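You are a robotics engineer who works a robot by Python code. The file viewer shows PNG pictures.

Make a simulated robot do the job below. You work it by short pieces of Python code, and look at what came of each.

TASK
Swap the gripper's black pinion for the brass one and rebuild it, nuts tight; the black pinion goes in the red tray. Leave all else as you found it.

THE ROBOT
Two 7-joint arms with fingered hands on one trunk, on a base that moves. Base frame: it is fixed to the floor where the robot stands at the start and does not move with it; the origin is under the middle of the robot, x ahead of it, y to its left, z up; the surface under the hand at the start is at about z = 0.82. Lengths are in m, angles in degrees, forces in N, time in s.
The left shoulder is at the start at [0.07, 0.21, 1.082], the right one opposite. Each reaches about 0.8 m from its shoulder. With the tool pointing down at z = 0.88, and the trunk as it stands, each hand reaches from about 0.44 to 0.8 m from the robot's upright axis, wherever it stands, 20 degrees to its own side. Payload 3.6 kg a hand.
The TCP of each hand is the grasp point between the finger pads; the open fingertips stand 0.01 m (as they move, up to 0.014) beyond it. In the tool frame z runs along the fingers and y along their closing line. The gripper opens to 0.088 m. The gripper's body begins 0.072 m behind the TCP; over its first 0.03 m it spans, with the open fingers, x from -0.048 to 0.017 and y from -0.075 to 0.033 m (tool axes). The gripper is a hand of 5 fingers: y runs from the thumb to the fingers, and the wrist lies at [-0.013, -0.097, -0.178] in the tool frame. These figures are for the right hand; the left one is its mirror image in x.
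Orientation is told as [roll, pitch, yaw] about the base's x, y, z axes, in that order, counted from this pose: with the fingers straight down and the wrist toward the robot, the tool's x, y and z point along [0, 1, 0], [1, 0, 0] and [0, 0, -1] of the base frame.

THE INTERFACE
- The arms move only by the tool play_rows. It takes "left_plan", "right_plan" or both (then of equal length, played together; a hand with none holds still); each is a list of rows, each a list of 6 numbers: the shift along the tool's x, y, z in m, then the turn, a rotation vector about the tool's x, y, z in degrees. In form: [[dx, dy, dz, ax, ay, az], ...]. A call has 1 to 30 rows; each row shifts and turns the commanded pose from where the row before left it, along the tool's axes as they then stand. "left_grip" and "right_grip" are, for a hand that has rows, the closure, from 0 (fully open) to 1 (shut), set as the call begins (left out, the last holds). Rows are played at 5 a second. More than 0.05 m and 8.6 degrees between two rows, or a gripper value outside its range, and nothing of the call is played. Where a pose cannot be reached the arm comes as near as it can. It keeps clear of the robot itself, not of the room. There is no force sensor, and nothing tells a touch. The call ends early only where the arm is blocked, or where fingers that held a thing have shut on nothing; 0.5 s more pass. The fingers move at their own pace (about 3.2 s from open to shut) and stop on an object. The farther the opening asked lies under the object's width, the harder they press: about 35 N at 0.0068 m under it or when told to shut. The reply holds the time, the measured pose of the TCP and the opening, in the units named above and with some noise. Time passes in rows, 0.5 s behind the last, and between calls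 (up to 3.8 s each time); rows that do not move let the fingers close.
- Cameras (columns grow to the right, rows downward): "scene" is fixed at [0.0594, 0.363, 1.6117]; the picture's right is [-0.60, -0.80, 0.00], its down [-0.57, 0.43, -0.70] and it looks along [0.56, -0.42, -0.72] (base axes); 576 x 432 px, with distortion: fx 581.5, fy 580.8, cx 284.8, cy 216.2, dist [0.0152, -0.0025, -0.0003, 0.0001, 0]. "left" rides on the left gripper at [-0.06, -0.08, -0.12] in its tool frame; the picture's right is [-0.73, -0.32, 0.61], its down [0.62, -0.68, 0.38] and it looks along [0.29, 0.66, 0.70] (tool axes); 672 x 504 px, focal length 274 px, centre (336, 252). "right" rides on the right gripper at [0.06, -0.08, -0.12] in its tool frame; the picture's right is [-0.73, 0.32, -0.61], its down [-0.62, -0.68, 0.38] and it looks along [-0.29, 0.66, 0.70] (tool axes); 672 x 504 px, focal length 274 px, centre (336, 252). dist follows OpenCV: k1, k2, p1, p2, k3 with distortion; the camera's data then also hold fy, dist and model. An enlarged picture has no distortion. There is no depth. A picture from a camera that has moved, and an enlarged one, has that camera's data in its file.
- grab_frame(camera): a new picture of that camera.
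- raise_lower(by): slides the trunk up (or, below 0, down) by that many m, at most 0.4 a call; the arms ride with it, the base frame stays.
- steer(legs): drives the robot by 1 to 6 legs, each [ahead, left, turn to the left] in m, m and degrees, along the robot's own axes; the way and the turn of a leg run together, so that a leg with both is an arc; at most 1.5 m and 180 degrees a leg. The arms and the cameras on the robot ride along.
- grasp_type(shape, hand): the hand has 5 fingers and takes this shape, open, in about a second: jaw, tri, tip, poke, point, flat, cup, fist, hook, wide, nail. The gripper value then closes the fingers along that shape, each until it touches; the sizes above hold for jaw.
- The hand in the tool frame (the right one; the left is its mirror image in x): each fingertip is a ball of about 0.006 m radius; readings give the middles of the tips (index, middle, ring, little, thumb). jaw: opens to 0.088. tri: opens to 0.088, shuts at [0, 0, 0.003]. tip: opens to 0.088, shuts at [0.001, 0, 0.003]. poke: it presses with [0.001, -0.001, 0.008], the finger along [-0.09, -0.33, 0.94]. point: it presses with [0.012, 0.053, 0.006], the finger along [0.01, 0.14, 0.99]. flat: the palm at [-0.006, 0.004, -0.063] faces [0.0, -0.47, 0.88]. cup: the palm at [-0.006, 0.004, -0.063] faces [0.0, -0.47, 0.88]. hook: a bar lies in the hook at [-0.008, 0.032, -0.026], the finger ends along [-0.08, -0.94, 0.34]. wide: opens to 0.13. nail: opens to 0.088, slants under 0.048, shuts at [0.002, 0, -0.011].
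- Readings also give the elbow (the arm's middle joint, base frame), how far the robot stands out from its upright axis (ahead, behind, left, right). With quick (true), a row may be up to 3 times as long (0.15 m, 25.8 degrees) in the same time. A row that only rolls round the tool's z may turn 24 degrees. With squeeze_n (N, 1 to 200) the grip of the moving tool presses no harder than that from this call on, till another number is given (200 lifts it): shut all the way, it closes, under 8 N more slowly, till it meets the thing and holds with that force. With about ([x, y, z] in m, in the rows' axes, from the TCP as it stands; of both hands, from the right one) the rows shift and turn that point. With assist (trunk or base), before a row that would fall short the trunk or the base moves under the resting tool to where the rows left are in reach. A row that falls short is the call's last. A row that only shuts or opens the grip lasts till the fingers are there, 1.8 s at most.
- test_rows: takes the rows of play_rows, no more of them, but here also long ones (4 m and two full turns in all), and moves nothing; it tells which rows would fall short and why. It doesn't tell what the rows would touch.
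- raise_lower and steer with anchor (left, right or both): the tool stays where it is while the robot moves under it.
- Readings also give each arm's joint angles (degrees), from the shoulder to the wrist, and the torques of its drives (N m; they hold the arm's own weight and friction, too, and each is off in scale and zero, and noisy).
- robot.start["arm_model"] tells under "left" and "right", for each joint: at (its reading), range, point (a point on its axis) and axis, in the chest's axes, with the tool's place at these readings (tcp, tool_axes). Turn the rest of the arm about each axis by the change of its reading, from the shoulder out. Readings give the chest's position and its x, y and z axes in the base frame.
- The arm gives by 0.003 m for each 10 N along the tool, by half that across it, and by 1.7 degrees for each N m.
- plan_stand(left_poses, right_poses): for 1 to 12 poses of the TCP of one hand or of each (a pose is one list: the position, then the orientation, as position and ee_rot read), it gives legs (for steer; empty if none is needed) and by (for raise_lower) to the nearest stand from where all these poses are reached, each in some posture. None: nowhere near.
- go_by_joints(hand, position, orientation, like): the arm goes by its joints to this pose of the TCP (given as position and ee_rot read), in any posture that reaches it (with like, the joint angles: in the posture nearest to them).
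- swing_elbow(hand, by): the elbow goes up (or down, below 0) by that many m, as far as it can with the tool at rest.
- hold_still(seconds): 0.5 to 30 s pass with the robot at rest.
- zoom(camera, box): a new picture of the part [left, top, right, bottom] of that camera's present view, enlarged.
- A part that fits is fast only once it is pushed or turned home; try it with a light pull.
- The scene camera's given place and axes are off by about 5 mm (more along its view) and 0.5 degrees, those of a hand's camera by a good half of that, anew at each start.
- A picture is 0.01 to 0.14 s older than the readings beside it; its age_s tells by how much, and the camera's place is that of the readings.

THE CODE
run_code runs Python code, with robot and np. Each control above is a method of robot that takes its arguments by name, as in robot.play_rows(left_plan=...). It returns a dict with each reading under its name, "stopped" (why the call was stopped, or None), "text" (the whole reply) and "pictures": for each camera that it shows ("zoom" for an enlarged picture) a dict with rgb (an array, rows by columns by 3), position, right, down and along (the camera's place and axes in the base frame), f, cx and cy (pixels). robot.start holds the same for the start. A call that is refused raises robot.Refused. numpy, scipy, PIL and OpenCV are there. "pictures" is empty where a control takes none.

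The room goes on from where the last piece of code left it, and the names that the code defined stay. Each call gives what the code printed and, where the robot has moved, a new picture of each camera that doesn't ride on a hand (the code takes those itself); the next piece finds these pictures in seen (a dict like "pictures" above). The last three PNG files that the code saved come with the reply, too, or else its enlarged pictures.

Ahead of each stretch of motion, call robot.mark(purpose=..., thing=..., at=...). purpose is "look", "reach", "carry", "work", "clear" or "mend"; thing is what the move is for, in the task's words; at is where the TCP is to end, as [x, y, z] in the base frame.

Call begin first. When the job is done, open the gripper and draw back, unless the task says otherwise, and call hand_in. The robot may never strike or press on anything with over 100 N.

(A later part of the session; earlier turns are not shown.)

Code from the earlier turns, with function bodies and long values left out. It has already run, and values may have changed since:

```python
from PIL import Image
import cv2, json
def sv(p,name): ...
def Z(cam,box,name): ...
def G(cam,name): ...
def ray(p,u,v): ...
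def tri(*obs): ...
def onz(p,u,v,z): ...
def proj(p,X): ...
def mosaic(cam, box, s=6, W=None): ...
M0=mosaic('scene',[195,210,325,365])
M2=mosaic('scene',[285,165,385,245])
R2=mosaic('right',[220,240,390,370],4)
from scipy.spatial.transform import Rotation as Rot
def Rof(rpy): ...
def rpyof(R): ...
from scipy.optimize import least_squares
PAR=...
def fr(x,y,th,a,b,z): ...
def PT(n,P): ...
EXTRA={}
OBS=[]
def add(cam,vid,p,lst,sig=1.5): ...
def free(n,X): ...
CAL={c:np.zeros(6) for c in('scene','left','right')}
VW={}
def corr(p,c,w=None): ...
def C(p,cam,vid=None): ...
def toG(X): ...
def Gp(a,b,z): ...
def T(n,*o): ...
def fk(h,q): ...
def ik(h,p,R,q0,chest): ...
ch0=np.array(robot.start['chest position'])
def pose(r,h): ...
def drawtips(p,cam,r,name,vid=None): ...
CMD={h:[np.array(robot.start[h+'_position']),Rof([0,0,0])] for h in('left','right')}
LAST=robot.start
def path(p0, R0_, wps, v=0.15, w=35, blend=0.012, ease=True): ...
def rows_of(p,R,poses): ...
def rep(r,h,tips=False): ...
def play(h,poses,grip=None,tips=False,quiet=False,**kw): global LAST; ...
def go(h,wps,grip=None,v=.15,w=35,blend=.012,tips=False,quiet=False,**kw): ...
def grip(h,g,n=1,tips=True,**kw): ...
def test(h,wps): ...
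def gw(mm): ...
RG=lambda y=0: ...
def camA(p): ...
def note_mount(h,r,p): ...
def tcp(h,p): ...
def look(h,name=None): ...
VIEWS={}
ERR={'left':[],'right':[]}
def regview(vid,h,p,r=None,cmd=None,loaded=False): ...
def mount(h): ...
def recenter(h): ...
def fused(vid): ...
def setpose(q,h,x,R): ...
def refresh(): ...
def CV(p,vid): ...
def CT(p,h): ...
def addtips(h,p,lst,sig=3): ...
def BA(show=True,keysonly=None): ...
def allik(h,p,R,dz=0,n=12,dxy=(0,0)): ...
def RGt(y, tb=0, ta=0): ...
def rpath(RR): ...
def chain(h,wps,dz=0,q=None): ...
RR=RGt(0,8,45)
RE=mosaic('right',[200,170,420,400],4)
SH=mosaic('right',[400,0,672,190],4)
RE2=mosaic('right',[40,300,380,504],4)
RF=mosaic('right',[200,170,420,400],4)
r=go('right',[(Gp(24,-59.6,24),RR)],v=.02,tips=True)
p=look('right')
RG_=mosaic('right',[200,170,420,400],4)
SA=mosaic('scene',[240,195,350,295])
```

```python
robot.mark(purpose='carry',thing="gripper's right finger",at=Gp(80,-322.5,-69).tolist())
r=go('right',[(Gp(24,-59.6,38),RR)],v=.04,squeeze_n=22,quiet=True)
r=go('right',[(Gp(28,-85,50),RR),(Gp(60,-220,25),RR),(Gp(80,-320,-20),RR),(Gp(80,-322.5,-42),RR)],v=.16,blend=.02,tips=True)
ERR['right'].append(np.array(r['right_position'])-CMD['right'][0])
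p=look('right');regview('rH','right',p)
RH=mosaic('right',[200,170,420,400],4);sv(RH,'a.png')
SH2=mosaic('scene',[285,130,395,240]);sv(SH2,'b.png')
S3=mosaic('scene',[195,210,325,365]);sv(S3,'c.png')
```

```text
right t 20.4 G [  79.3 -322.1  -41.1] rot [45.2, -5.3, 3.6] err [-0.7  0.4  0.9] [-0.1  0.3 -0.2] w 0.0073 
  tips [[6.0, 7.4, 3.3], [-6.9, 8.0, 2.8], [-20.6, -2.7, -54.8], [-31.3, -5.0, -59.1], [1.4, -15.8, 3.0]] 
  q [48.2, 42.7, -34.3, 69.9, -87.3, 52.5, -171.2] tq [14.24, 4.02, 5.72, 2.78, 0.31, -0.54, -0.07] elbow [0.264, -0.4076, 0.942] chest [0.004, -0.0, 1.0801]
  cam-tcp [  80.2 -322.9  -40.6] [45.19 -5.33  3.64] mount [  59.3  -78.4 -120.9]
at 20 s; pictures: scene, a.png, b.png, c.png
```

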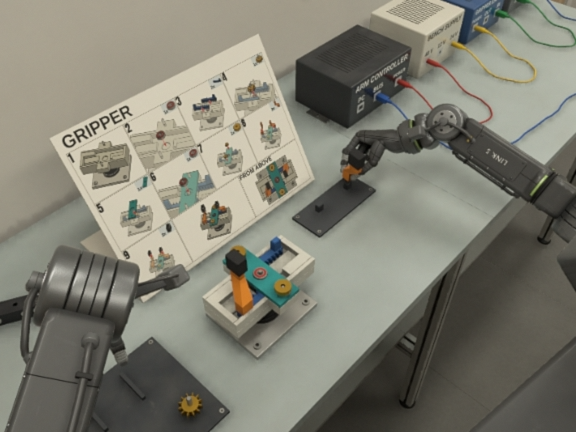

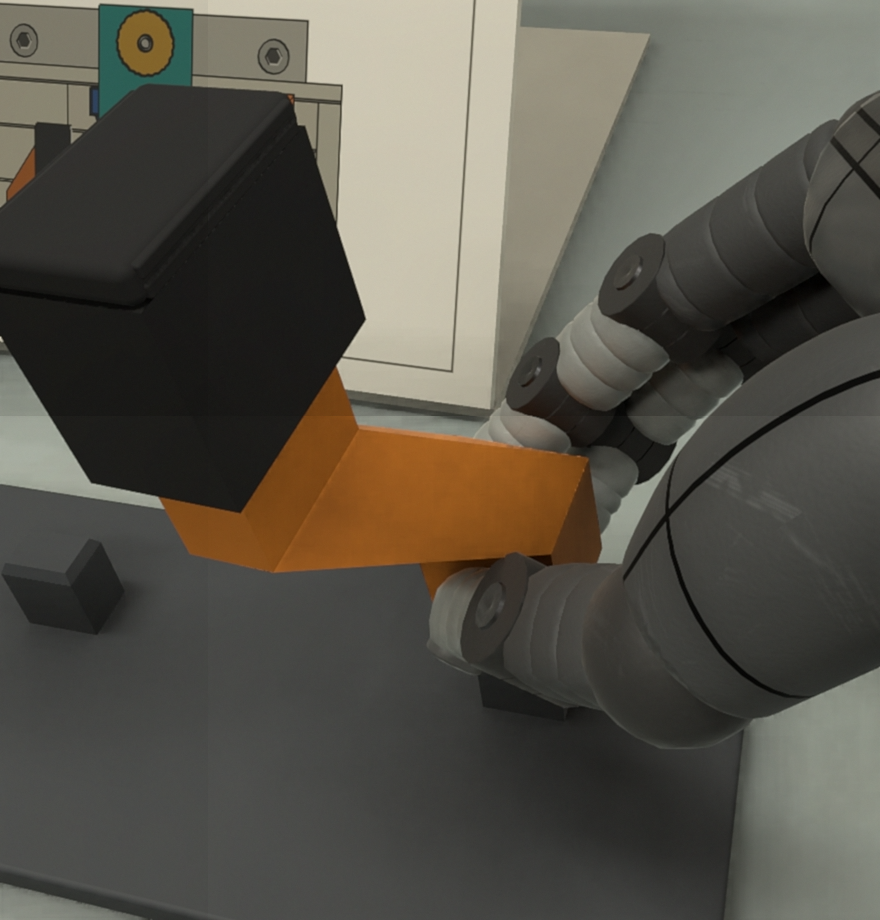

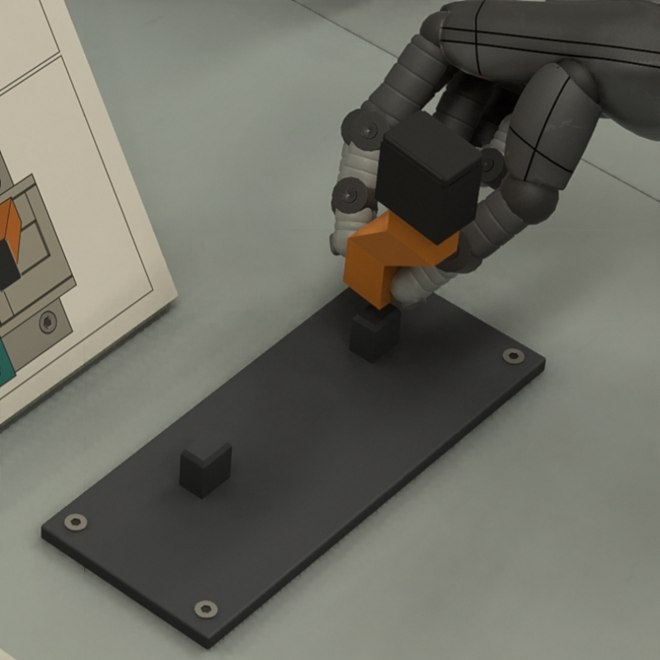

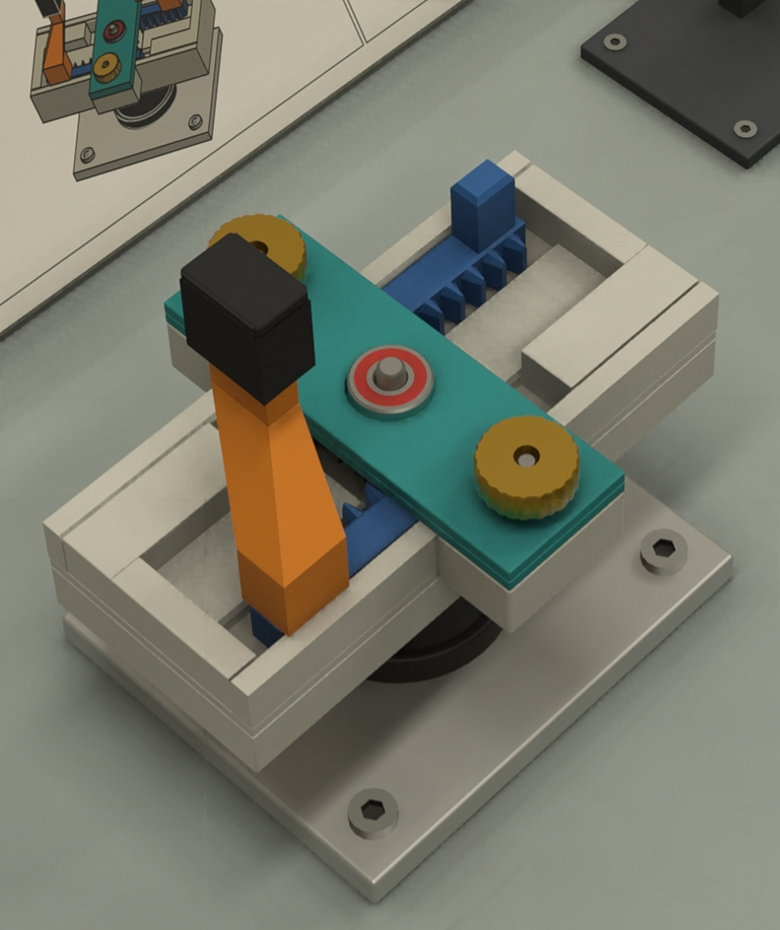

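```python
PAR.update(pga=.0,pgb=.0425,pha=.005,phb=.007,pz=.8236)
EXTRA['pg']=lambda P,k,ij: fr(P['rx'],P['ry'],P['rth'],P['pga']+ij[0]*P['pha'],k*P['pgb']+ij[1]*P['phb'],P['pz'])
add('scene','s',M2,[(('pg',1,(1,1)),179,273),(('pg',1,(-1,1)),202,288),(('pg',1,(-1,-1)),231,267),(('pg',-1,(1,1)),349,139),(('pg',-1,(-1,1)),372,153),(('pg',-1,(-1,-1)),399,132)])
add('scene','s',S3,[(('body',1,-1),515,150),(('nut',1,0),257,249)])
add('right','rH',RH,[(('pg',1,(-1,1)),29,623),(('pg',1,(-1,-1)),96,634),(('pg',1,(1,-1)),124,593),(('pg',-1,(-1,1)),483,707),(('pg',-1,(-1,-1)),566,720)])
addtips('right',RE,[([.0066,.024,.003],541,376),([-.0066,.0239,.003],607,428)])
BA()
# finger model, mm, origin under the socket's middle, as the right finger stands
FM={}
for sa_,n1 in((-1,'n'),(1,'f')):
  for sb_,n2 in((-1,'o'),(1,'i')):
    FM['sb'+n1+n2]=[8*sa_,10.2*sb_,0];FM['st'+n1+n2]=[8*sa_,10.2*sb_,21]
    FM['nb'+n1+n2]=[-24+10*sa_,12.9+5.1*sb_,45.8];FM['pb'+n1+n2]=[-24+13.1*sa_,12.9+8.3*sb_,60];FM['ps'+n1+n2]=[-24+13.1*sa_,12.9+8.3*sb_,84.2]
def GZ(): return Rot.from_euler('z',PAR['th'],degrees=True).as_matrix()
def fitbody(model,obs,X0,yaw=0,show=True,prior=None):
    Rb=GZ()@Rot.from_euler('z',yaw,degrees=True).as_matrix()
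    def un(x): return X0+x[:3]/1e3,Rot.from_rotvec(GZ()@x[3:],degrees=True).as_matrix()@Rb
    def f(x):
        t,R=un(x);r=[(proj(p,t+R@np.array(model[k])/1e3)-[u,v])/1.5 for p,l in obs for k,u,v in l]
        return np.r_[np.ravel(r),x/(np.array(prior) if prior is not None else 100)]
    s=least_squares(f,np.zeros(6),loss='soft_l1');t,R=un(s.x)
    if show: print('pose',toG(t),'rot',s.x[3:].round(1),'res',(s.fun[:-6]*1.5).round().astype(int).tolist())
    return t,R
sa=C(SH2,'scene')
fitbody(FM,[(CV(RE,'rE'),[('psni',36,279),('psno',229,287),('pbni',133,478),('pbno',294,500),('pbfo',390,313),('nbni',222,550),('nbno',312,563),('nbfo',377,425),('stfo',583,455),('stno',558,545),('sbni',434,613)])],Gp(24,-58,1))
tF,RF_=fitbody(FM,[(CV(RH,'rH'),[('psno',148,305),('psfo',304,126),('pbni',90,482),('pbno',242,513),('pbfo',365,319),('nbni',191,554),('nbno',274,572),('nbfo',358,429),('stfo',587,458),('stno',551,555)]),
 (sa,[('sbni',380,308),('sbfi',344,281),('stfi',347,238),('pbni',436,245),('pbfi',376,198),('pbno',476,215),('nbni',433,267)])],Gp(80,-322,-55))
PEG={k:EXTRA['pg'](PAR,k,(0,0)) for k in(1,-1)};print(toG(PEG[1]),toG(PEG[-1]),toG(fused('rH')[0]),toG(CMD['right'][0]))
```

```text
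cx=0.5223±0.0008, cy=0.0628±0.0004, th=9.3749±0.0978, ba=0.0374±0.0001, bb=0.0858±0.0003, zb=0.9053±0.0010, ca=0.0622±0.0002, cb=0.0210±0.0001, zc=0.9132±0.0010, sa=0.0464±0.0002, sb=0.0566±0.0002, zs=0.8289±0.0013, na=0.0486±0.0002, zn=0.9278±0.0009, zsh=0.9212±0.0010, lx=0.4803±0.0009, ly=0.3223±0.0009, lth=9.3850±0.1282, la=0.0832±0.0003, lb=0.0984±0.0004, zp=0.8198±0.0013, rx=0.6385±0.0013, ry=-0.1969±0.0010, rth=9.4207±0.1555, ra=0.0274±0.0002, rb=0.0785±0.0004, brass.x=0.4413±0.0008, brass.y=0.2459±0.0006, brass.z=0.8575±0.0018, pga=0.0047±0.0004, pgb=0.0421±0.0002, pha=0.0047±0.0002, phb=0.0068±0.0001, pz=0.8277±0.0013
scene [ -2.9  -4.  -10.3] [-0.38  0.16  0.26]
left [-0.1 -1.   4. ] [-0.2  -0.21 -0.02]
right [-2.7  1.1 -2.9] [-0.25  0.05  0.14]
rms 0.749012382405752
s ('cover', -1, 1) [-1.3 -3.5]
rA ('cover', 1, -1) [-0.1  4.4]
rA ('cover', -1, -1) [0.8 3.5]
righttool ('T', (-0.0066, 0.0239, 0.003), 0) [-7.   1.8]
pose [ 22.7 -59.3   3.6] rot [-1.5 -1.   0.4] res [0, -5, -6, 2, 1, -1, 2, -2, 1, 3, -1, 1, -1, 1, 1, 0, 0, -3, 0, -3, -1, 2]
pose [  76.3 -317.5  -49.1] rot [-2.5 -2.9 -4.9] res [-2, -1, 5, -10, -1, 0, 2, 1, 4, 0, -5, 1, -1, 2, 1, 0, 1, -1, 2, -3, -3, 5, -2, 5, 0, 2, 2, 2, 0, 3, -1, 6, 0, 2]
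[  77.  -233.1  -77.6] [  77.1 -317.2  -77.6] [  80.5 -322.5  -40.4] [  80.6 -322.5  -40.8]
at 20 s; pictures: none, as the robot has not moved
```

```python
rh=CV(RH,'rH');m2=C(M2,'scene');r2=CV(R2,'r0')
for z in(.820,.8235,.8277):
    print(z,[toG(onz(rh,u,v,z))[:2].tolist() for u,v in[(29,623),(96,634),(124,593),(483,707),(566,720)]])
    print('  sc',[toG(onz(m2,u,v,z))[:2].tolist() for u,v in[(202,288),(231,267),(372,153),(399,132),(75,312),(206,399),(385,70)]])
    print('  r0',[toG(onz(r2,u,v,z))[:2].tolist() for u,v in[(247,199),(279,218),(444,304),(476,319),(179,97),(116,239),(524,288)]])
print({k:(np.r_[v[:3]*1000,np.degrees(v[3:])]).round(2).tolist() for k,v in VW.items()})
RH2=mosaic('right',[100,270,420,450],4)
def enh(p,name,box=None,k=1,g=.55):
    im=p['rgb']
    if box: im=im[box[1]:box[3],box[0]:box[2]]
    im=(255*(im/255.)**g).astype('uint8');im=cv2.resize(im,None,fx=k,fy=k,interpolation=cv2.INTER_CUBIC);Image.fromarray(im).save(name)
enh(RH2,'a.png');enh(R2,'b.png');enh(M2,'c.png')
```

```text
0.82 [[76.6, -220.5], [76.9, -234.5], [86.2, -234.8], [76.5, -308.4], [77.0, -322.7]]
  sc [[77.2, -232.0], [76.5, -245.5], [77.0, -317.8], [76.8, -331.9], [99.6, -196.4], [44.7, -196.6], [99.6, -352.6]]
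  r0 [[77.4, -231.7], [76.8, -245.1], [77.0, -318.6], [77.7, -334.0], [99.5, -196.3], [44.4, -196.0], [99.5, -353.6]]
0.8235 [[74.6, -223.3], [74.9, -236.9], [84.0, -237.3], [74.6, -309.3], [75.0, -323.3]]
  sc [[75.0, -229.3], [74.4, -242.8], [74.9, -314.7], [74.7, -328.8], [97.4, -193.9], [42.8, -194.1], [97.4, -349.4]]
  r0 [[75.6, -230.5], [75.0, -243.7], [75.1, -316.4], [75.8, -331.7], [97.5, -195.3], [43.0, -195.1], [97.4, -351.0]]
0.8277 [[72.2, -226.6], [72.4, -239.9], [81.3, -240.2], [72.2, -310.4], [72.6, -324.0]]
  sc [[72.5, -226.2], [71.9, -239.5], [72.3, -311.2], [72.2, -325.0], [94.6, -190.8], [40.5, -191.2], [94.7, -345.6]]
  r0 [[73.5, -228.9], [72.7, -242.0], [73.0, -313.8], [73.7, -328.8], [95.0, -194.3], [41.2, -194.1], [95.0, -347.9]]
{'l0': [-0.06, 0.12, 0.05, -0.03, -0.02, 0.01], 'r0': [0.48, -0.09, 0.02, 0.01, 0.08, 0.02], 'rA': [-0.05, 0.09, 0.1, -0.04, 0.02, 0.03], 'rB': [-0.64, 0.09, -0.12, -0.01, -0.06, -0.01], 'rE': [1.53, 0.35, 0.09, -0.03, 0.07, -0.1], 'rH': [-3.01, -0.67, -0.28, 0.05, -0.08, 0.05]}
at 20 s; pictures: a.png, b.png, c.png
```

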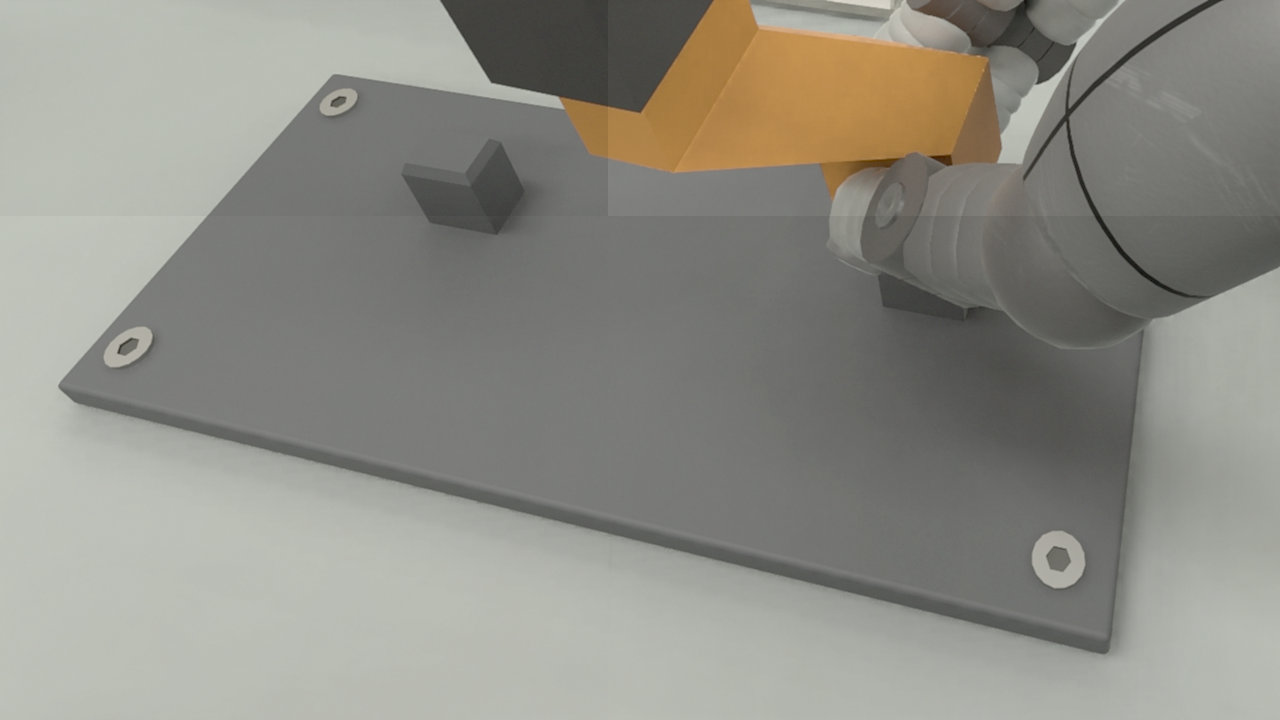

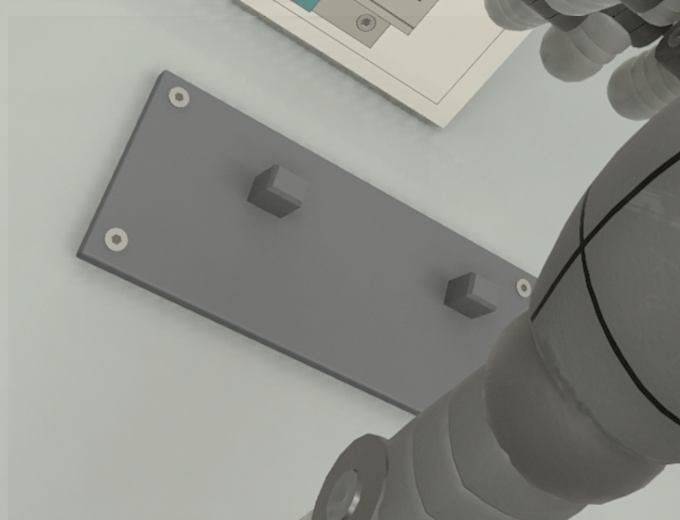

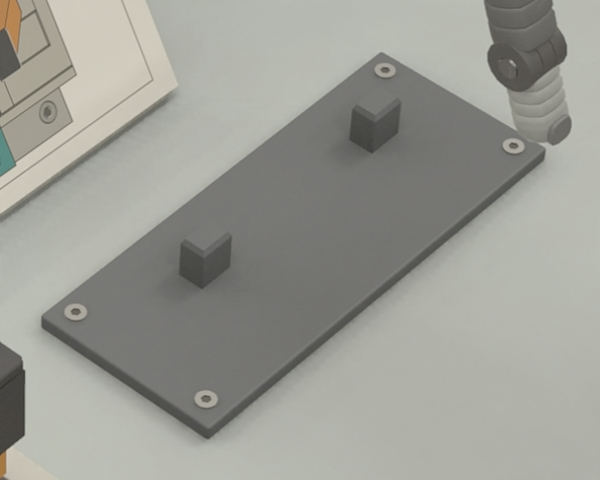

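```python
add('right','rH',RH2,[(('rs',1,1),338,102),(('rs',-1,1),128,347),(('rs',-1,-1),1058,559)])
add('right','r0',R2,[(('pg',1,(-1,1)),247,199),(('pg',1,(-1,-1)),280,218),(('pg',-1,(-1,1)),444,305)])
EXTRA['pg']=lambda P,k,ij: fr(P['rx'],P['ry'],P['rth'],P['pga']+ij[0]*P['pha'],k*P['pgb']+ij[1]*P['phb'],P['zp']-.0005)
PAR.pop('pz')
VS=[.002]*3+[.004]*3
def BA(show=True):
    refresh()
    keys=list(PAR); vids=sorted({o[1] for o in OBS if o[1] in VIEWS})
    x0=np.r_[[PAR[k] for k in keys],CAL['scene'],CAL['left'],CAL['right'],np.concatenate([VW.get(v,np.zeros(6)) for v in vids])]
    n=len(keys)
    def un(x):
        return dict(zip(keys,x[:n])),dict(scene=x[n:n+6],left=x[n+6:n+12],right=x[n+12:n+18]),{v:x[n+18+6*i:n+24+6*i] for i,v in enumerate(vids)}
    def res(x):
        P,Cc,V=un(x);r=[];cache={}
        for cam,vid,p,nm,u,v,s in OBS:
            if id(p) not in cache: cache[id(p)]=corr(p,Cc[cam],V.get(vid))
            r+=list((proj(cache[id(p)],PT(nm,P))-[u,v])/s)
        r+=list(Cc['scene']/np.array([.004,.004,.008,.007,.007,.007]))
        for h in('left','right'): r+=list(Cc[h]/np.array([.0022,.0022,.004,.004,.004,.004]))
        for v in vids: r+=list(V[v]/np.array(VS))
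        r.append((P['zp']-.8245)/.002);r.append((P['na']-.048)/.0003)
        r+=list((x[:n]-x0[:n])/np.array([30 if k.endswith('th') else .1 for k in keys]))
        return np.array(r)
    s=least_squares(res,x0,x_scale='jac',loss='soft_l1',f_scale=2,max_nfev=15)
    P,Cc,V=un(s.x);PAR.update(P);CAL.update(Cc);VW.update(V)
    sd=np.sqrt(np.diag(np.linalg.pinv(s.jac.T@s.jac)))
    if show:
        print(', '.join(f'{k}={P[k]:.4f}±{e:.4f}' for k,e in zip(keys,sd)))
        for c in Cc: print(c,(Cc[c][:3]*1000).round(1),np.degrees(Cc[c][3:]).round(2))
        rr=res(s.x)[:2*len(OBS)].reshape(-1,2)
        print('rms',np.sqrt((rr**2).mean()))
        for o,e in zip(OBS,rr):
            if np.abs(e).max()>2.2: print(o[1],o[3],(e*o[6]).round(1))
        for v in vids: print(v,'true-fused',(toG(truepose(v)[0])-toG(fused(v)[0])).round(1),(GZ().T@Rot.from_matrix(truepose(v)[1]@fused(v)[1].T).as_rotvec(degrees=True)).round(2))
def truepose(vid):
    h=VIEWS[vid]['h'];p=VIEWS[vid]['cam'];a=CV(p,vid);b=CT(p,h);R=camA(a)@camA(b).T
    return a['position']-R@b['position'],R
BA()
sa=C(SH2,'scene')
fitbody(FM,[(CV(RE,'rE'),[('psni',36,279),('psno',229,287),('pbni',133,478),('pbno',294,500),('pbfo',390,313),('nbni',222,550),('nbno',312,563),('nbfo',377,425),('stfo',583,455),('stno',558,545),('sbni',434,613)])],Gp(24,-58,1))
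tF,RF_=fitbody(FM,[(CV(RH,'rH'),[('psno',148,305),('psfo',304,126),('pbni',90,482),('pbno',242,513),('pbfo',365,319),('nbni',191,554),('nbno',274,572),('nbfo',358,429),('stfo',587,458),('stno',551,555)]),
 (sa,[('sbni',380,308),('sbfi',344,281),('stfi',347,238),('pbni',436,245),('pbfi',376,198),('pbno',476,215),('nbni',433,267)])],Gp(80,-322,-55))
PEG={k:EXTRA['pg'](PAR,k,(0,0)) for k in(1,-1)};print(toG(PEG[1]),toG(PEG[-1]),toG(truepose('rH')[0]),toG(CMD['right'][0]))
```

```text
cx=0.5219±0.0012, cy=0.0626±0.0009, th=9.5707±0.1518, ba=0.0371±0.0002, bb=0.0851±0.0003, zb=0.9059±0.0012, ca=0.0618±0.0003, cb=0.0209±0.0001, zc=0.9138±0.0012, sa=0.0462±0.0003, sb=0.0562±0.0003, zs=0.8304±0.0014, na=0.0482±0.0002, zn=0.9283±0.0011, zsh=0.9218±0.0012, lx=0.4786±0.0014, ly=0.3196±0.0016, lth=9.5121±0.1725, la=0.0821±0.0004, lb=0.0971±0.0005, zp=0.8235±0.0013, rx=0.6386±0.0015, ry=-0.1990±0.0013, rth=10.2970±0.2526, ra=0.0269±0.0002, rb=0.0823±0.0006, brass.x=0.4407±0.0013, brass.y=0.2441±0.0013, brass.z=0.8595±0.0019, pga=0.0087±0.0003, pgb=0.0424±0.0003, pha=0.0048±0.0002, phb=0.0068±0.0002
scene [-2.1 -3.  -3.4] [-0.34  0.1   0.1 ]
left [-0.2 -1.1  3.5] [-0.18 -0.14 -0.11]
right [-2.8  1.5 -1.7] [-0.15  0.06 -0.04]
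rms 5.516948799643609
s ('rs', -1, 1) [ 2.6 -3.3]
s ('rs', 1, -1) [ 15.8 -18.7]
s ('rs', -1, -1) [ 16.3 -20.9]
r0 ('rs', -1, 1) [5.2 0.2]
r0 ('rs', 1, -1) [20.4  4.6]
rA ('cover', 1, -1) [0.  4.5]
s ('pg', -1, (1, 1)) [-3.6  1.8]
s ('pg', -1, (-1, 1)) [-3.5  1.5]
s ('pg', -1, (-1, -1)) [-5.   1.6]
rH ('pg', -1, (-1, -1)) [-3.9 -2. ]
righttool ('T', (-0.0066, 0.0239, 0.003), 0) [-7.  2.]
rH ('rs', 1, 1) [ 6.7 -0. ]
rH ('rs', -1, 1) [12.2 -0.3]
rH ('rs', -1, -1) [97.9  2.2]
r0 ('pg', 1, (-1, 1)) [-3.8  0.7]
r0 ('pg', -1, (-1, 1)) [-3.8 -5.3]
l0 true-fused [-0.3 -0.9 -1.3] [0.08 0.07 0.17]
r0 true-fused [0.3 0.6 0. ] [ 0.12 -0.04 -0.1 ]
rA true-fused [-0.4  0.2  0. ] [ 0.22  0.05 -0.01]
rB true-fused [-0.8  0.8 -0.3] [0.03 0.06 0.03]
rE true-fused [-0.3 -1.3  0.1] [-0.09  0.12  0.09]
rH true-fused [ 0.3 -0.1  1. ] [-0.57 -0.18 -0.17]
pose [ 23.2 -58.6   2.7] rot [-1.6 -1.1  0.4] res [0, -5, -6, 2, 1, -1, 2, -2, 1, 3, -1, 1, -1, 1, 1, 0, 0, -3, 0, -3, -1, 2]
pose [  78.3 -320.6  -52. ] rot [-4.  -3.  -5.2] res [-3, 1, 1, -4, 2, 0, 1, -2, 1, 2, -2, 0, 0, 0, 0, 0, -1, -1, 0, -5, 0, 2, 1, 1, 2, 0, 2, 2, 0, 3, 0, 5, 1, 1]
[  79.7 -234.9  -82.9] [  80.8 -319.7  -82.9] [  80.1 -322.7  -40. ] [  79.9 -322.6  -41.4]
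at 20 s; pictures: none, as the robot has not moved
```

```python
rh=C(setpose(dict(RH2),'right',*fused('rH')),'right');m2=C(M2,'scene')
for z in(.824,):
    print(z,[toG(onz(rh,u,v,z))[:2].tolist() for u,v in[(429,223),(496,234),(883,307),(966,320),(338,102),(128,347),(1058,559),(59,384),(1107,638),(333,75)]])
    print('  sc',[toG(onz(m2,u,v,z))[:2].tolist() for u,v in[(202,288),(231,267),(372,153),(399,132),(75,312),(206,399),(513,146),(207,428),(545,150),(41,317)]])
print(RH2['f'],RH2['cx'],RH2['cy'],RH['cx'],RH['cy'],M2['f'],M2['cx'],M2['cy'],M0['cx'],M0['cy'])
G('right','a.png')
```

```text
0.824 [[73.8, -228.8], [74.1, -242.1], [73.9, -313.2], [74.3, -327.0], [96.2, -193.0], [42.4, -193.0], [42.2, -346.7], [34.6, -186.9], [34.2, -354.2], [102.6, -187.1]]
  sc [[75.0, -228.4], [74.4, -241.8], [74.9, -313.4], [74.8, -327.4], [97.2, -193.2], [43.0, -193.5], [43.2, -347.8], [34.9, -184.7], [34.4, -353.5], [103.5, -184.3]]
1097.5 944.0 -72.0 544.0 328.0 3489.8 -1.1 308.8 538.5 38.5
at 20 s; pictures: a.png
```

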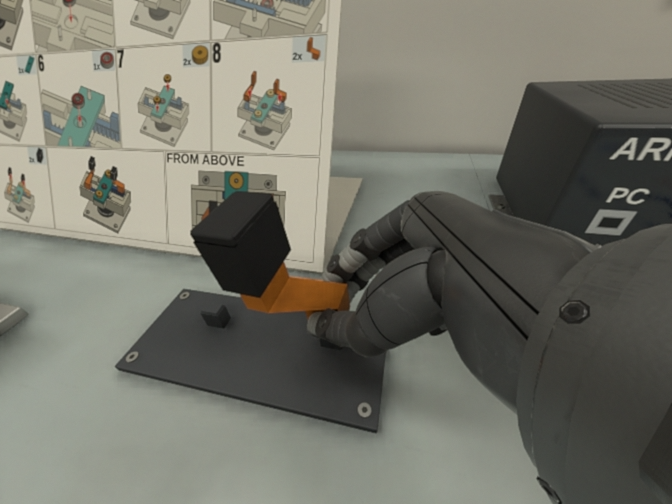

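```python
PAR.update(pgo=-.007,rb=.077,rth=9.5,rx=.636,ry=-.193)
EXTRA['pg']=lambda P,k,ij: fr(P['rx'],P['ry'],P['rth'],P['pga']+ij[0]*P['pha'],P['pgo']+k*P['pgb']+ij[1]*P['phb'],P['zp']-.0005)
VS=[.0007]*3+[.0018]*3
BA(False);BA()
sa=C(SH2,'scene')
fitbody(FM,[(CV(RE,'rE'),[('psni',36,279),('psno',229,287),('pbni',133,478),('pbno',294,500),('pbfo',390,313),('nbni',222,550),('nbno',312,563),('nbfo',377,425),('stfo',583,455),('stno',558,545),('sbni',434,613)])],Gp(24,-58,1))
tF,RF_=fitbody(FM,[(CV(RH,'rH'),[('psno',148,305),('psfo',304,126),('pbni',90,482),('pbno',242,513),('pbfo',365,319),('nbni',191,554),('nbno',274,572),('nbfo',358,429),('stfo',587,458),('stno',551,555)]),
 (sa,[('sbni',380,308),('sbfi',344,281),('stfi',347,238),('pbni',436,245),('pbfi',376,198),('pbno',476,215),('nbni',433,267)])],Gp(80,-322,-55))
PEG={k:EXTRA['pg'](PAR,k,(0,0)) for k in(1,-1)};print(toG(PEG[1]),toG(PEG[-1]),toG(truepose('rH')[0]),toG(CMD['right'][0]))
def handfor(h,t,R,tT,RT):
    # commanded pose that takes the held body from (t,R) to (tT,RT)
    D=RT@R.T;return tT+D@(CMD[h][0]-t),D@CMD[h][1]
up=lambda mm:np.array([0,0,mm/1e3])
pp,Rp=handfor('right',tF,RF_,PEG[-1],GZ());print(toG(pp),rpyof(Rp))
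test('right',[(pp+up(22),Rp),(pp,Rp),(pp-Rp[:,2]*.04,Rp)])
```

```text
cx=0.5212±0.0007, cy=0.0630±0.0004, th=9.4334±0.1088, ba=0.0371±0.0001, bb=0.0851±0.0002, zb=0.9074±0.0008, ca=0.0617±0.0002, cb=0.0208±0.0001, zc=0.9152±0.0008, sa=0.0461±0.0002, sb=0.0560±0.0002, zs=0.8320±0.0010, na=0.0481±0.0001, zn=0.9296±0.0008, zsh=0.9231±0.0008, lx=0.4786±0.0009, ly=0.3198±0.0009, lth=9.3551±0.1340, la=0.0820±0.0003, lb=0.0970±0.0004, zp=0.8251±0.0008, rx=0.6345±0.0008, ry=-0.1922±0.0006, rth=9.4156±0.1372, ra=0.0270±0.0002, rb=0.0771±0.0002, brass.x=0.4404±0.0009, brass.y=0.2445±0.0007, brass.z=0.8614±0.0016, pga=0.0098±0.0002, pgb=0.0426±0.0002, pha=0.0047±0.0001, phb=0.0069±0.0001, pgo=-0.0077±0.0002
scene [-3.4 -3.7 -3.8] [-0.38  0.2   0.24]
left [-0.3 -1.1  3.5] [-0.2  -0.12 -0.09]
right [-2.4  1.1 -3.1] [-0.22 -0.06  0.15]
rms 0.6352710835080464
rA ('cover', 1, -1) [0.1 4.6]
rE ('cover', -1, -1) [-3.9 -0.8]
righttool ('T', (-0.0066, 0.0239, 0.003), 0) [-6.9  1.9]
l0 true-fused [-0.1 -0.3 -0.3] [0.01 0.03 0.02]
r0 true-fused [ 0.4  0.4 -0.2] [ 0.05 -0.03 -0.  ]
rA true-fused [-0.2  0.1  0.2] [ 0.04  0.   -0.01]
rB true-fused [-0.5  0.6 -0.4] [0.03 0.04 0.02]
rE true-fused [ 0.  -0.5  0.1] [-0.11  0.02  0.01]
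rH true-fused [ 0.2 -0.2  0.2] [ 0.   -0.02 -0.03]
pose [ 23.4 -58.4   2.2] rot [-1.4 -1.   0.4] res [0, -5, -6, 2, 1, -1, 2, -2, 1, 3, -1, 1, -1, 1, 1, 0, 0, -3, 0, -3, -1, 2]
pose [  78.8 -321.1  -53.6] rot [-3.4 -2.6 -5.1] res [-3, 1, 1, -2, 3, 0, 1, -2, 1, 3, -2, 0, 0, 0, 0, 1, 0, 0, 0, -4, 0, 2, 0, 2, 2, 0, 2, 0, 0, 1, 0, 3, 1, 0]
[  79.7 -235.4  -82.8] [  79.7 -320.6  -82.8] [  81.5 -323.1  -42.3] [  81.4 -322.9  -42.9]
[  82.9 -322.8  -72.3] [48.54679958 -2.84519818  8.62440015]
right hand would fall short: row 1, 2, 3 (row 1: joint 7 at its end (1 is at the shoulder); short by 0.007 m and 6.0 degrees; another posture of the arm reaches the last pose; with assist the robot looks for a place from which the rows are in reach)
right fingertips at the last pose, as now bent (base frame): [[0.664, -0.265, 0.865], [0.666, -0.273, 0.856], [0.663, -0.327, 0.883], [0.662, -0.337, 0.878], [0.642, -0.272, 0.86]]
at 20 s; pictures: scene
```

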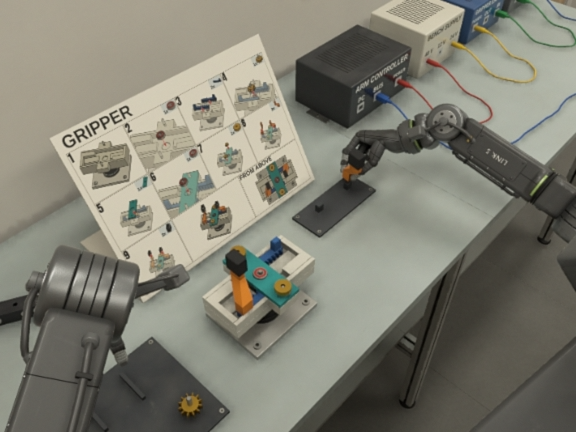

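```python
d=PEG[-1]-tF;p1=CMD['right'][0]+d;off=GZ()@np.array([.0005,-.0007,0])
test('right',[(p1+up(18),RR),(p1+off+up(.5),RR),(p1+off-RR[:,2]*.035,RR)])
r=go('right',[(p1+up(19),RR),(p1+off+up(1),RR)],v=.025,blend=.002,tips=True)
p=look('right');regview('rI','right',p,loaded=True)
RI=mosaic('right',[200,170,420,400],4);sv(RI,'a.png')
SH2=mosaic('scene',[285,130,395,240]);sv(SH2,'b.png')
```

```text
right hand would fall short: row 1, 2, 3 (row 1: joint 7 at its end (1 is at the shoulder); short by 0.005 m and 0.0 degrees; another posture of the arm reaches the last pose; with assist the robot looks for a place from which the rows are in reach)
right fingertips at the last pose, as now bent (base frame): [[0.661, -0.261, 0.864], [0.662, -0.27, 0.854], [0.652, -0.322, 0.884], [0.652, -0.332, 0.88], [0.638, -0.266, 0.858]]
right t 22.6 G [  80.7 -321.4  -57. ] rot [45.5, -5.2, 2.6] err [-2.   1.7 14. ] [ 0.2  0.4 -1.2] w 0.0086 
  tips [[4.6, 10.6, 4.6], [-12.2, 6.6, 2.8], [-20.6, -2.7, -54.8], [-31.3, -5.0, -59.1], [1.6, -13.1, 2.2]] 
  q [45.6, 41.1, -31.5, 69.2, -89.2, 52.2, -172.0] tq [9.83, 5.69, 3.44, 1.06, -0.46, 0.6, -0.37] elbow [0.2611, -0.3991, 0.9325] chest [0.0036, 0.0016, 1.0814]
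  cam-tcp [  80.5 -321.8  -58. ] [45.52 -5.21  2.66] mount [  58.3  -79.7 -119.9]
at 23 s; pictures: scene, a.png, b.png
```

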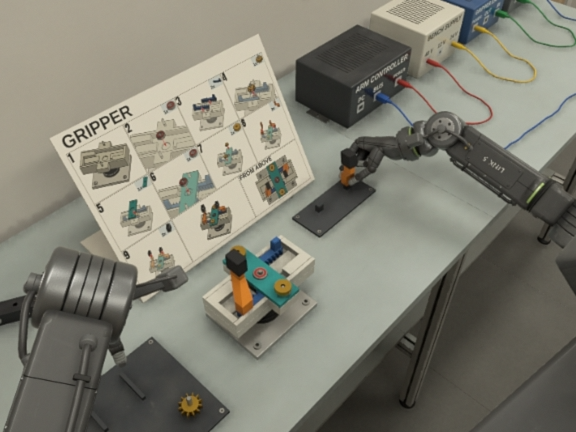

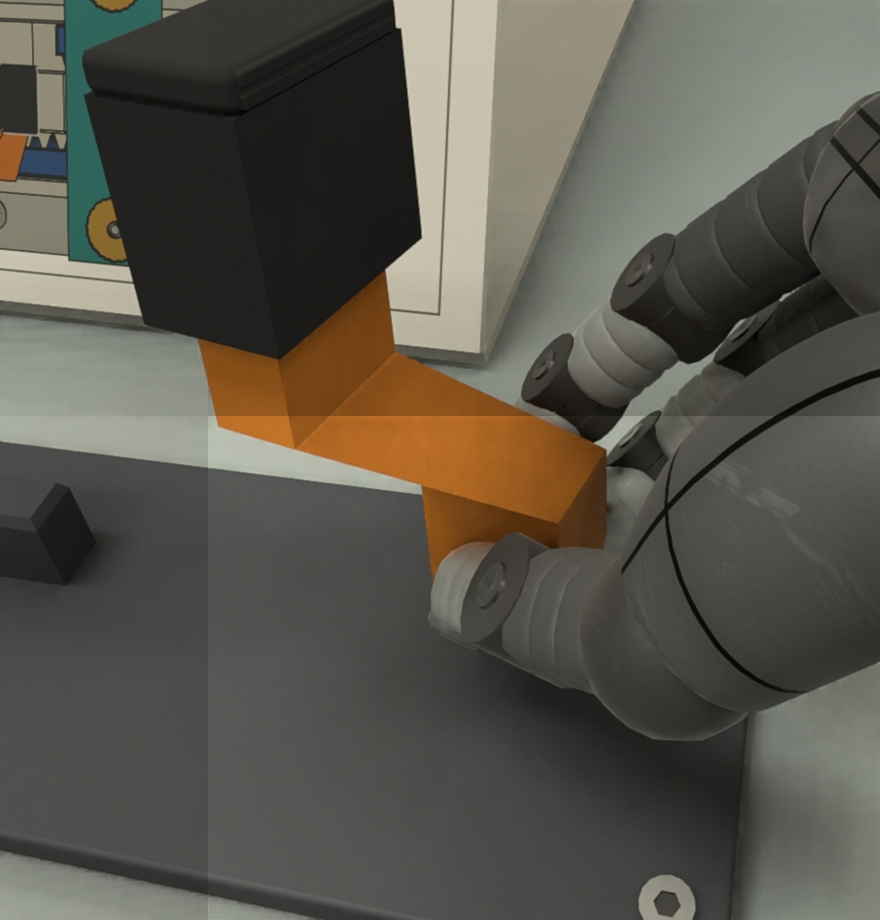

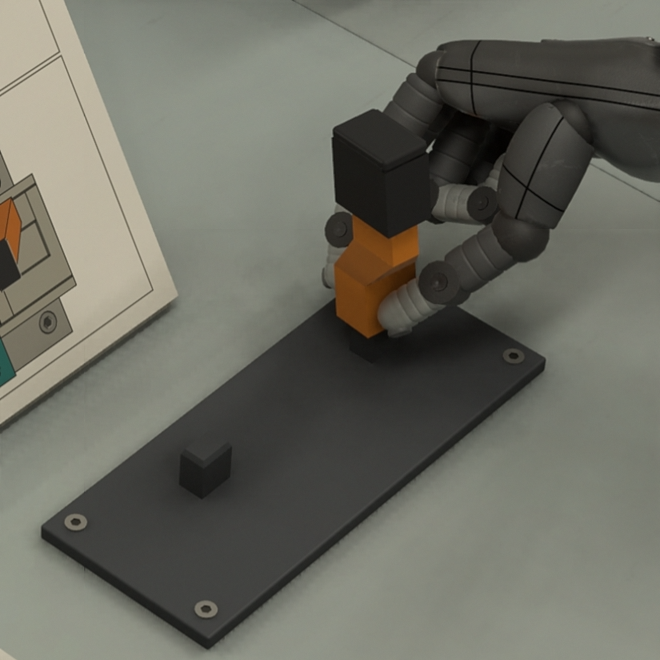

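```python
print(LAST['text'])
sa=C(SH2,'scene')
add('right','rI',RI,[(('rs',-1,-1),667,903),(('pg',1,(-1,-1)),66,585),(('pg',1,(1,-1)),95,541)])
BA(False)
tF,RF_=fitbody(FM,[(CV(RI,'rI'),[('psni',85,95),('psno',237,119),('psfo',401,29),('pbni',145,324),('pbno',279,359),('pbfo',421,237),('nbni',219,426),('nbno',295,449),('nbfo',395,351),('stfo',606,451),('stno',557,523)]),
 (sa,[('sbni',367,338),('sbfi',336,307),('stfi',336,263),('pbni',388,237),('pbfi',334,193),('pbno',430,218)])],Gp(80,-322,-65))
print(toG(truepose('rI')[0]),rpyof(truepose('rI')[1]))
enh(SH2,'a.png',[280,180,480,400],4)
```

```text
clock: 22.6
left_position: [0.476, 0.3101, 1.0551]
left_ee_rot: [-0.1, 0.2, 0.1]
left_width: 0.0875
left_shape: jaw
left_fingertips: [[-0.0055, 0.049, 0.0023], [0.0092, 0.0499, 0.0025], [0.0224, 0.0502, 0.0], [0.0361, 0.0479, -0.0171], [0.0006, -0.0501, 0.0016]]
left_joint angles: [122.5, 74.5, -96.7, 117.5, 83.8, -80.8, 43.6]
left_joint torques: [8.63, -4.39, 5.57, -1.34, -0.28, 0.33, 0.01]
left_elbow: [0.1647, 0.4975, 1.1373]
right_position: [0.6535, -0.2408, 0.8504]
right_ee_rot: [45.5, -5.2, 2.6]
right_width: 0.0086
right_shape: tri
right_fingertips: [[0.0046, 0.0106, 0.0046], [-0.0122, 0.0066, 0.0028], [-0.0206, -0.0027, -0.0548], [-0.0313, -0.005, -0.0591], [0.0016, -0.0131, 0.0022]]
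right_joint angles: [45.6, 41.1, -31.5, 69.2, -89.2, 52.2, -172.0]
right_joint torques: [9.83, 5.69, 3.44, 1.06, -0.46, 0.6, -0.37]
right_elbow: [0.2611, -0.3991, 0.9325]
right joints allow a turn about the tool's z of: [100.0, 0.0]
trunk travel left (down, up): [-0.617, 0.323]
robot x, y, heading: [0.002, 0.0028, 0.2]
stands out: [0.695, 0.267, 0.566, 0.475]
chest position: [0.0036, 0.0016, 1.0814]
chest axes: [[1.0, 0.0003, -0.0026], [-0.0003, 1.0, -0.0011], [0.0026, 0.0011, 1.0]]
pose [  80.1 -320.2  -69.1] rot [ -0.4   7.4 -13. ] res [1, -2, -3, 0, 0, 0, 2, -1, 0, 0, 1, 3, -1, -1, -1, 0, 1, 1, 0, -3, 1, -4, 0, 1, 0, 9, -1, 2, 5, 7, 6, 13, 5, 6]
[  81.  -322.4  -58.1] [45.45933335 -5.21080921  2.61335632]
at 23 s; pictures: a.png
```

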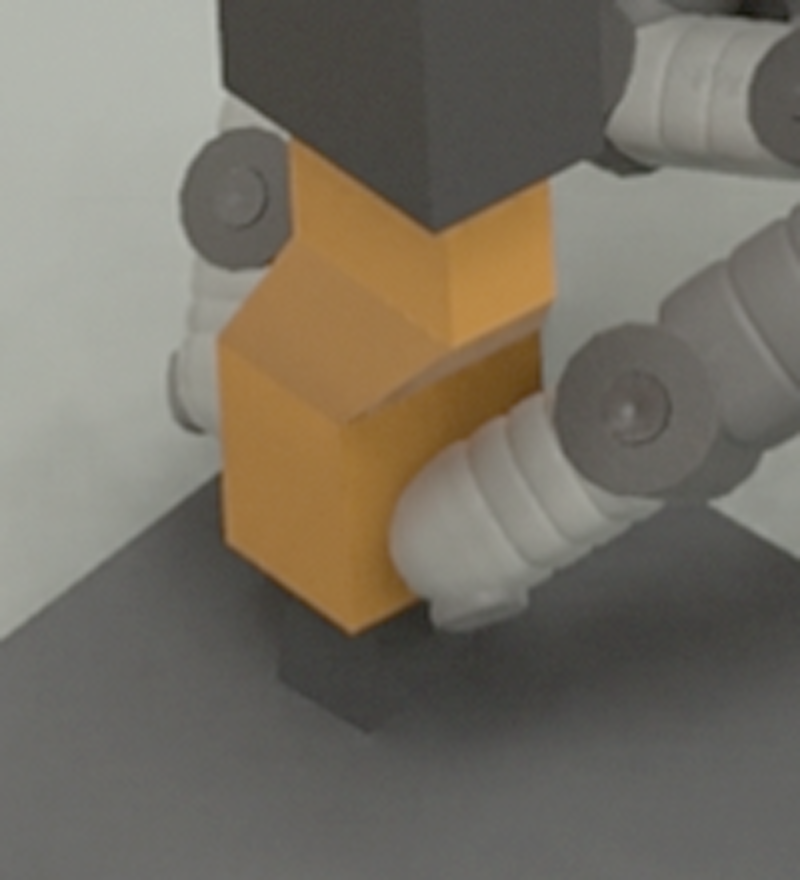

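```python
x,R=truepose('rI')
for i in(0,1,4): print((RF_.T@(x+R@np.array(LAST['right_fingertips'][i])-tF)*1000).round(1))
D=GZ()@RF_.T;pT=PEG[-1]+D@(x-tF);RT=D@R;print(toG(pT),rpyof(RT))
for dz in(.15,.08,0,-.05,-.1,-.15,-.2,-.25):
    q,e=ik('right',pT,RT,np.array(LAST['right_joint angles']),ch0+[0,0,dz]);print(dz,q.round(),round(e,2),(fk('right',q)[2][[3,5]]+ch0+[0,0,dz]).round(3).tolist())
for dxy in((.05,0),(0,-.08),(0,-.15),(.05,-.1)):
    q,e=ik('right',pT,RT,np.array(LAST['right_joint angles']),ch0+[*dxy,0]);print(dxy,q.round(),round(e,2))
print(allik('right',pT,RT))
sc=C(seen['scene'],'scene');print('table edge',onz(sc,285,430,.82),onz(sc,492,215,.82))
```

```text
[ 9.6  5.4 13.5]
[ 9.4 -7.7  2. ]
[-12.9  -0.8   7.8]
[  79.8 -322.8  -72. ] [ 45.95572293 -12.60940137  15.5406918 ]
0.15 [  43.   42.  -57.   68.  -90.   25. -172.] 8.25 [[0.248, -0.399, 1.066], [0.52, -0.333, 0.981]]
0.08 [  42.   44.  -46.   72.  -90.   37. -172.] 6.65 [[0.245, -0.407, 1.002], [0.53, -0.35, 0.969]]
0 [  44.   43.  -34.   74.  -90.   49. -172.] 4.89 [[0.251, -0.407, 0.929], [0.54, -0.368, 0.956]]
-0.05 [  47.   42.  -29.   74.  -90.   57. -172.] 3.81 [[0.261, -0.404, 0.887], [0.547, -0.378, 0.947]]
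-0.1 [  51.   40.  -25.   73.  -90.   63. -172.] 2.78 [[0.275, -0.399, 0.85], [0.553, -0.386, 0.94]]
-0.15 [  56.   39.  -22.   70.  -90.   69. -172.] 1.82 [[0.29, -0.394, 0.819], [0.559, -0.394, 0.934]]
-0.2 [  63.   37.  -22.   66.  -90.   75. -172.] 1.01 [[0.306, -0.388, 0.794], [0.565, -0.4, 0.93]]
-0.25 [  71.   36.  -22.   61.  -90.   79. -172.] 0.39 [[0.321, -0.381, 0.776], [0.57, -0.404, 0.927]]
(0.05, 0) [  34.   46.  -25.   85.  -90.   52. -172.] 3.74
(0, -0.08) [  47.   38.  -41.   74.  -90.   45. -172.] 2.79
(0, -0.15) [  50.   32.  -47.   72.  -90.   41. -172.] 1.23
(0.05, -0.1) [  39.   40.  -37.   85.  -90.   44. -172.] 1.01
[([60.0, 44.0, -62.0, 52.0, 134.0, -50.0, -29.0], 30), ([66.0, 45.0, -74.0, 52.0, -35.0, 48.0, 147.0], 25)]
table edge [0.338  0.1548 0.82  ] [ 0.4322 -0.4106  0.82  ]
at 23 s; pictures: none, as the robot has not moved
```

```python
robot.mark(purpose='mend',thing="gripper's right finger",at=(PEG[1]+up(12)).tolist())
r=go('right',[(CMD['right'][0]+up(29),RR)],v=.04,tips=True,squeeze_n=14)
p=look('right');regview('rJ','right',p,loaded=True)
RJ=mosaic('right',[170,150,420,430],4);sv(RJ,'a.png')
SH2=mosaic('scene',[285,130,395,240]);sv(SH2,'b.png')
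```

```text
right t 24.9 G [  78.7 -325.   -31.4] rot [45.3, -5.1, 3.0] err [-4.2 -1.8 10.9] [ 0.   0.5 -0.8] w 0.0075 
  tips [[6.7, 8.7, 4.0], [-6.2, 9.1, 3.5], [-20.6, -2.7, -54.8], [-31.3, -5.0, -59.1], [-0.2, -15.8, 3.1]] 
  q [47.7, 42.6, -31.8, 71.2, -89.5, 54.3, -169.0] tq [13.67, 3.93, 5.61, 2.98, 0.44, -0.5, -0.11] elbow [0.2616, -0.4039, 0.939] chest [0.0034, 0.0002, 1.0813]
  cam-tcp [  80.1 -325.   -32.3] [45.35 -5.05  2.96] mount [  58.7  -77.9 -119.3]
at 25 s; pictures: scene, a.png, b.png
```

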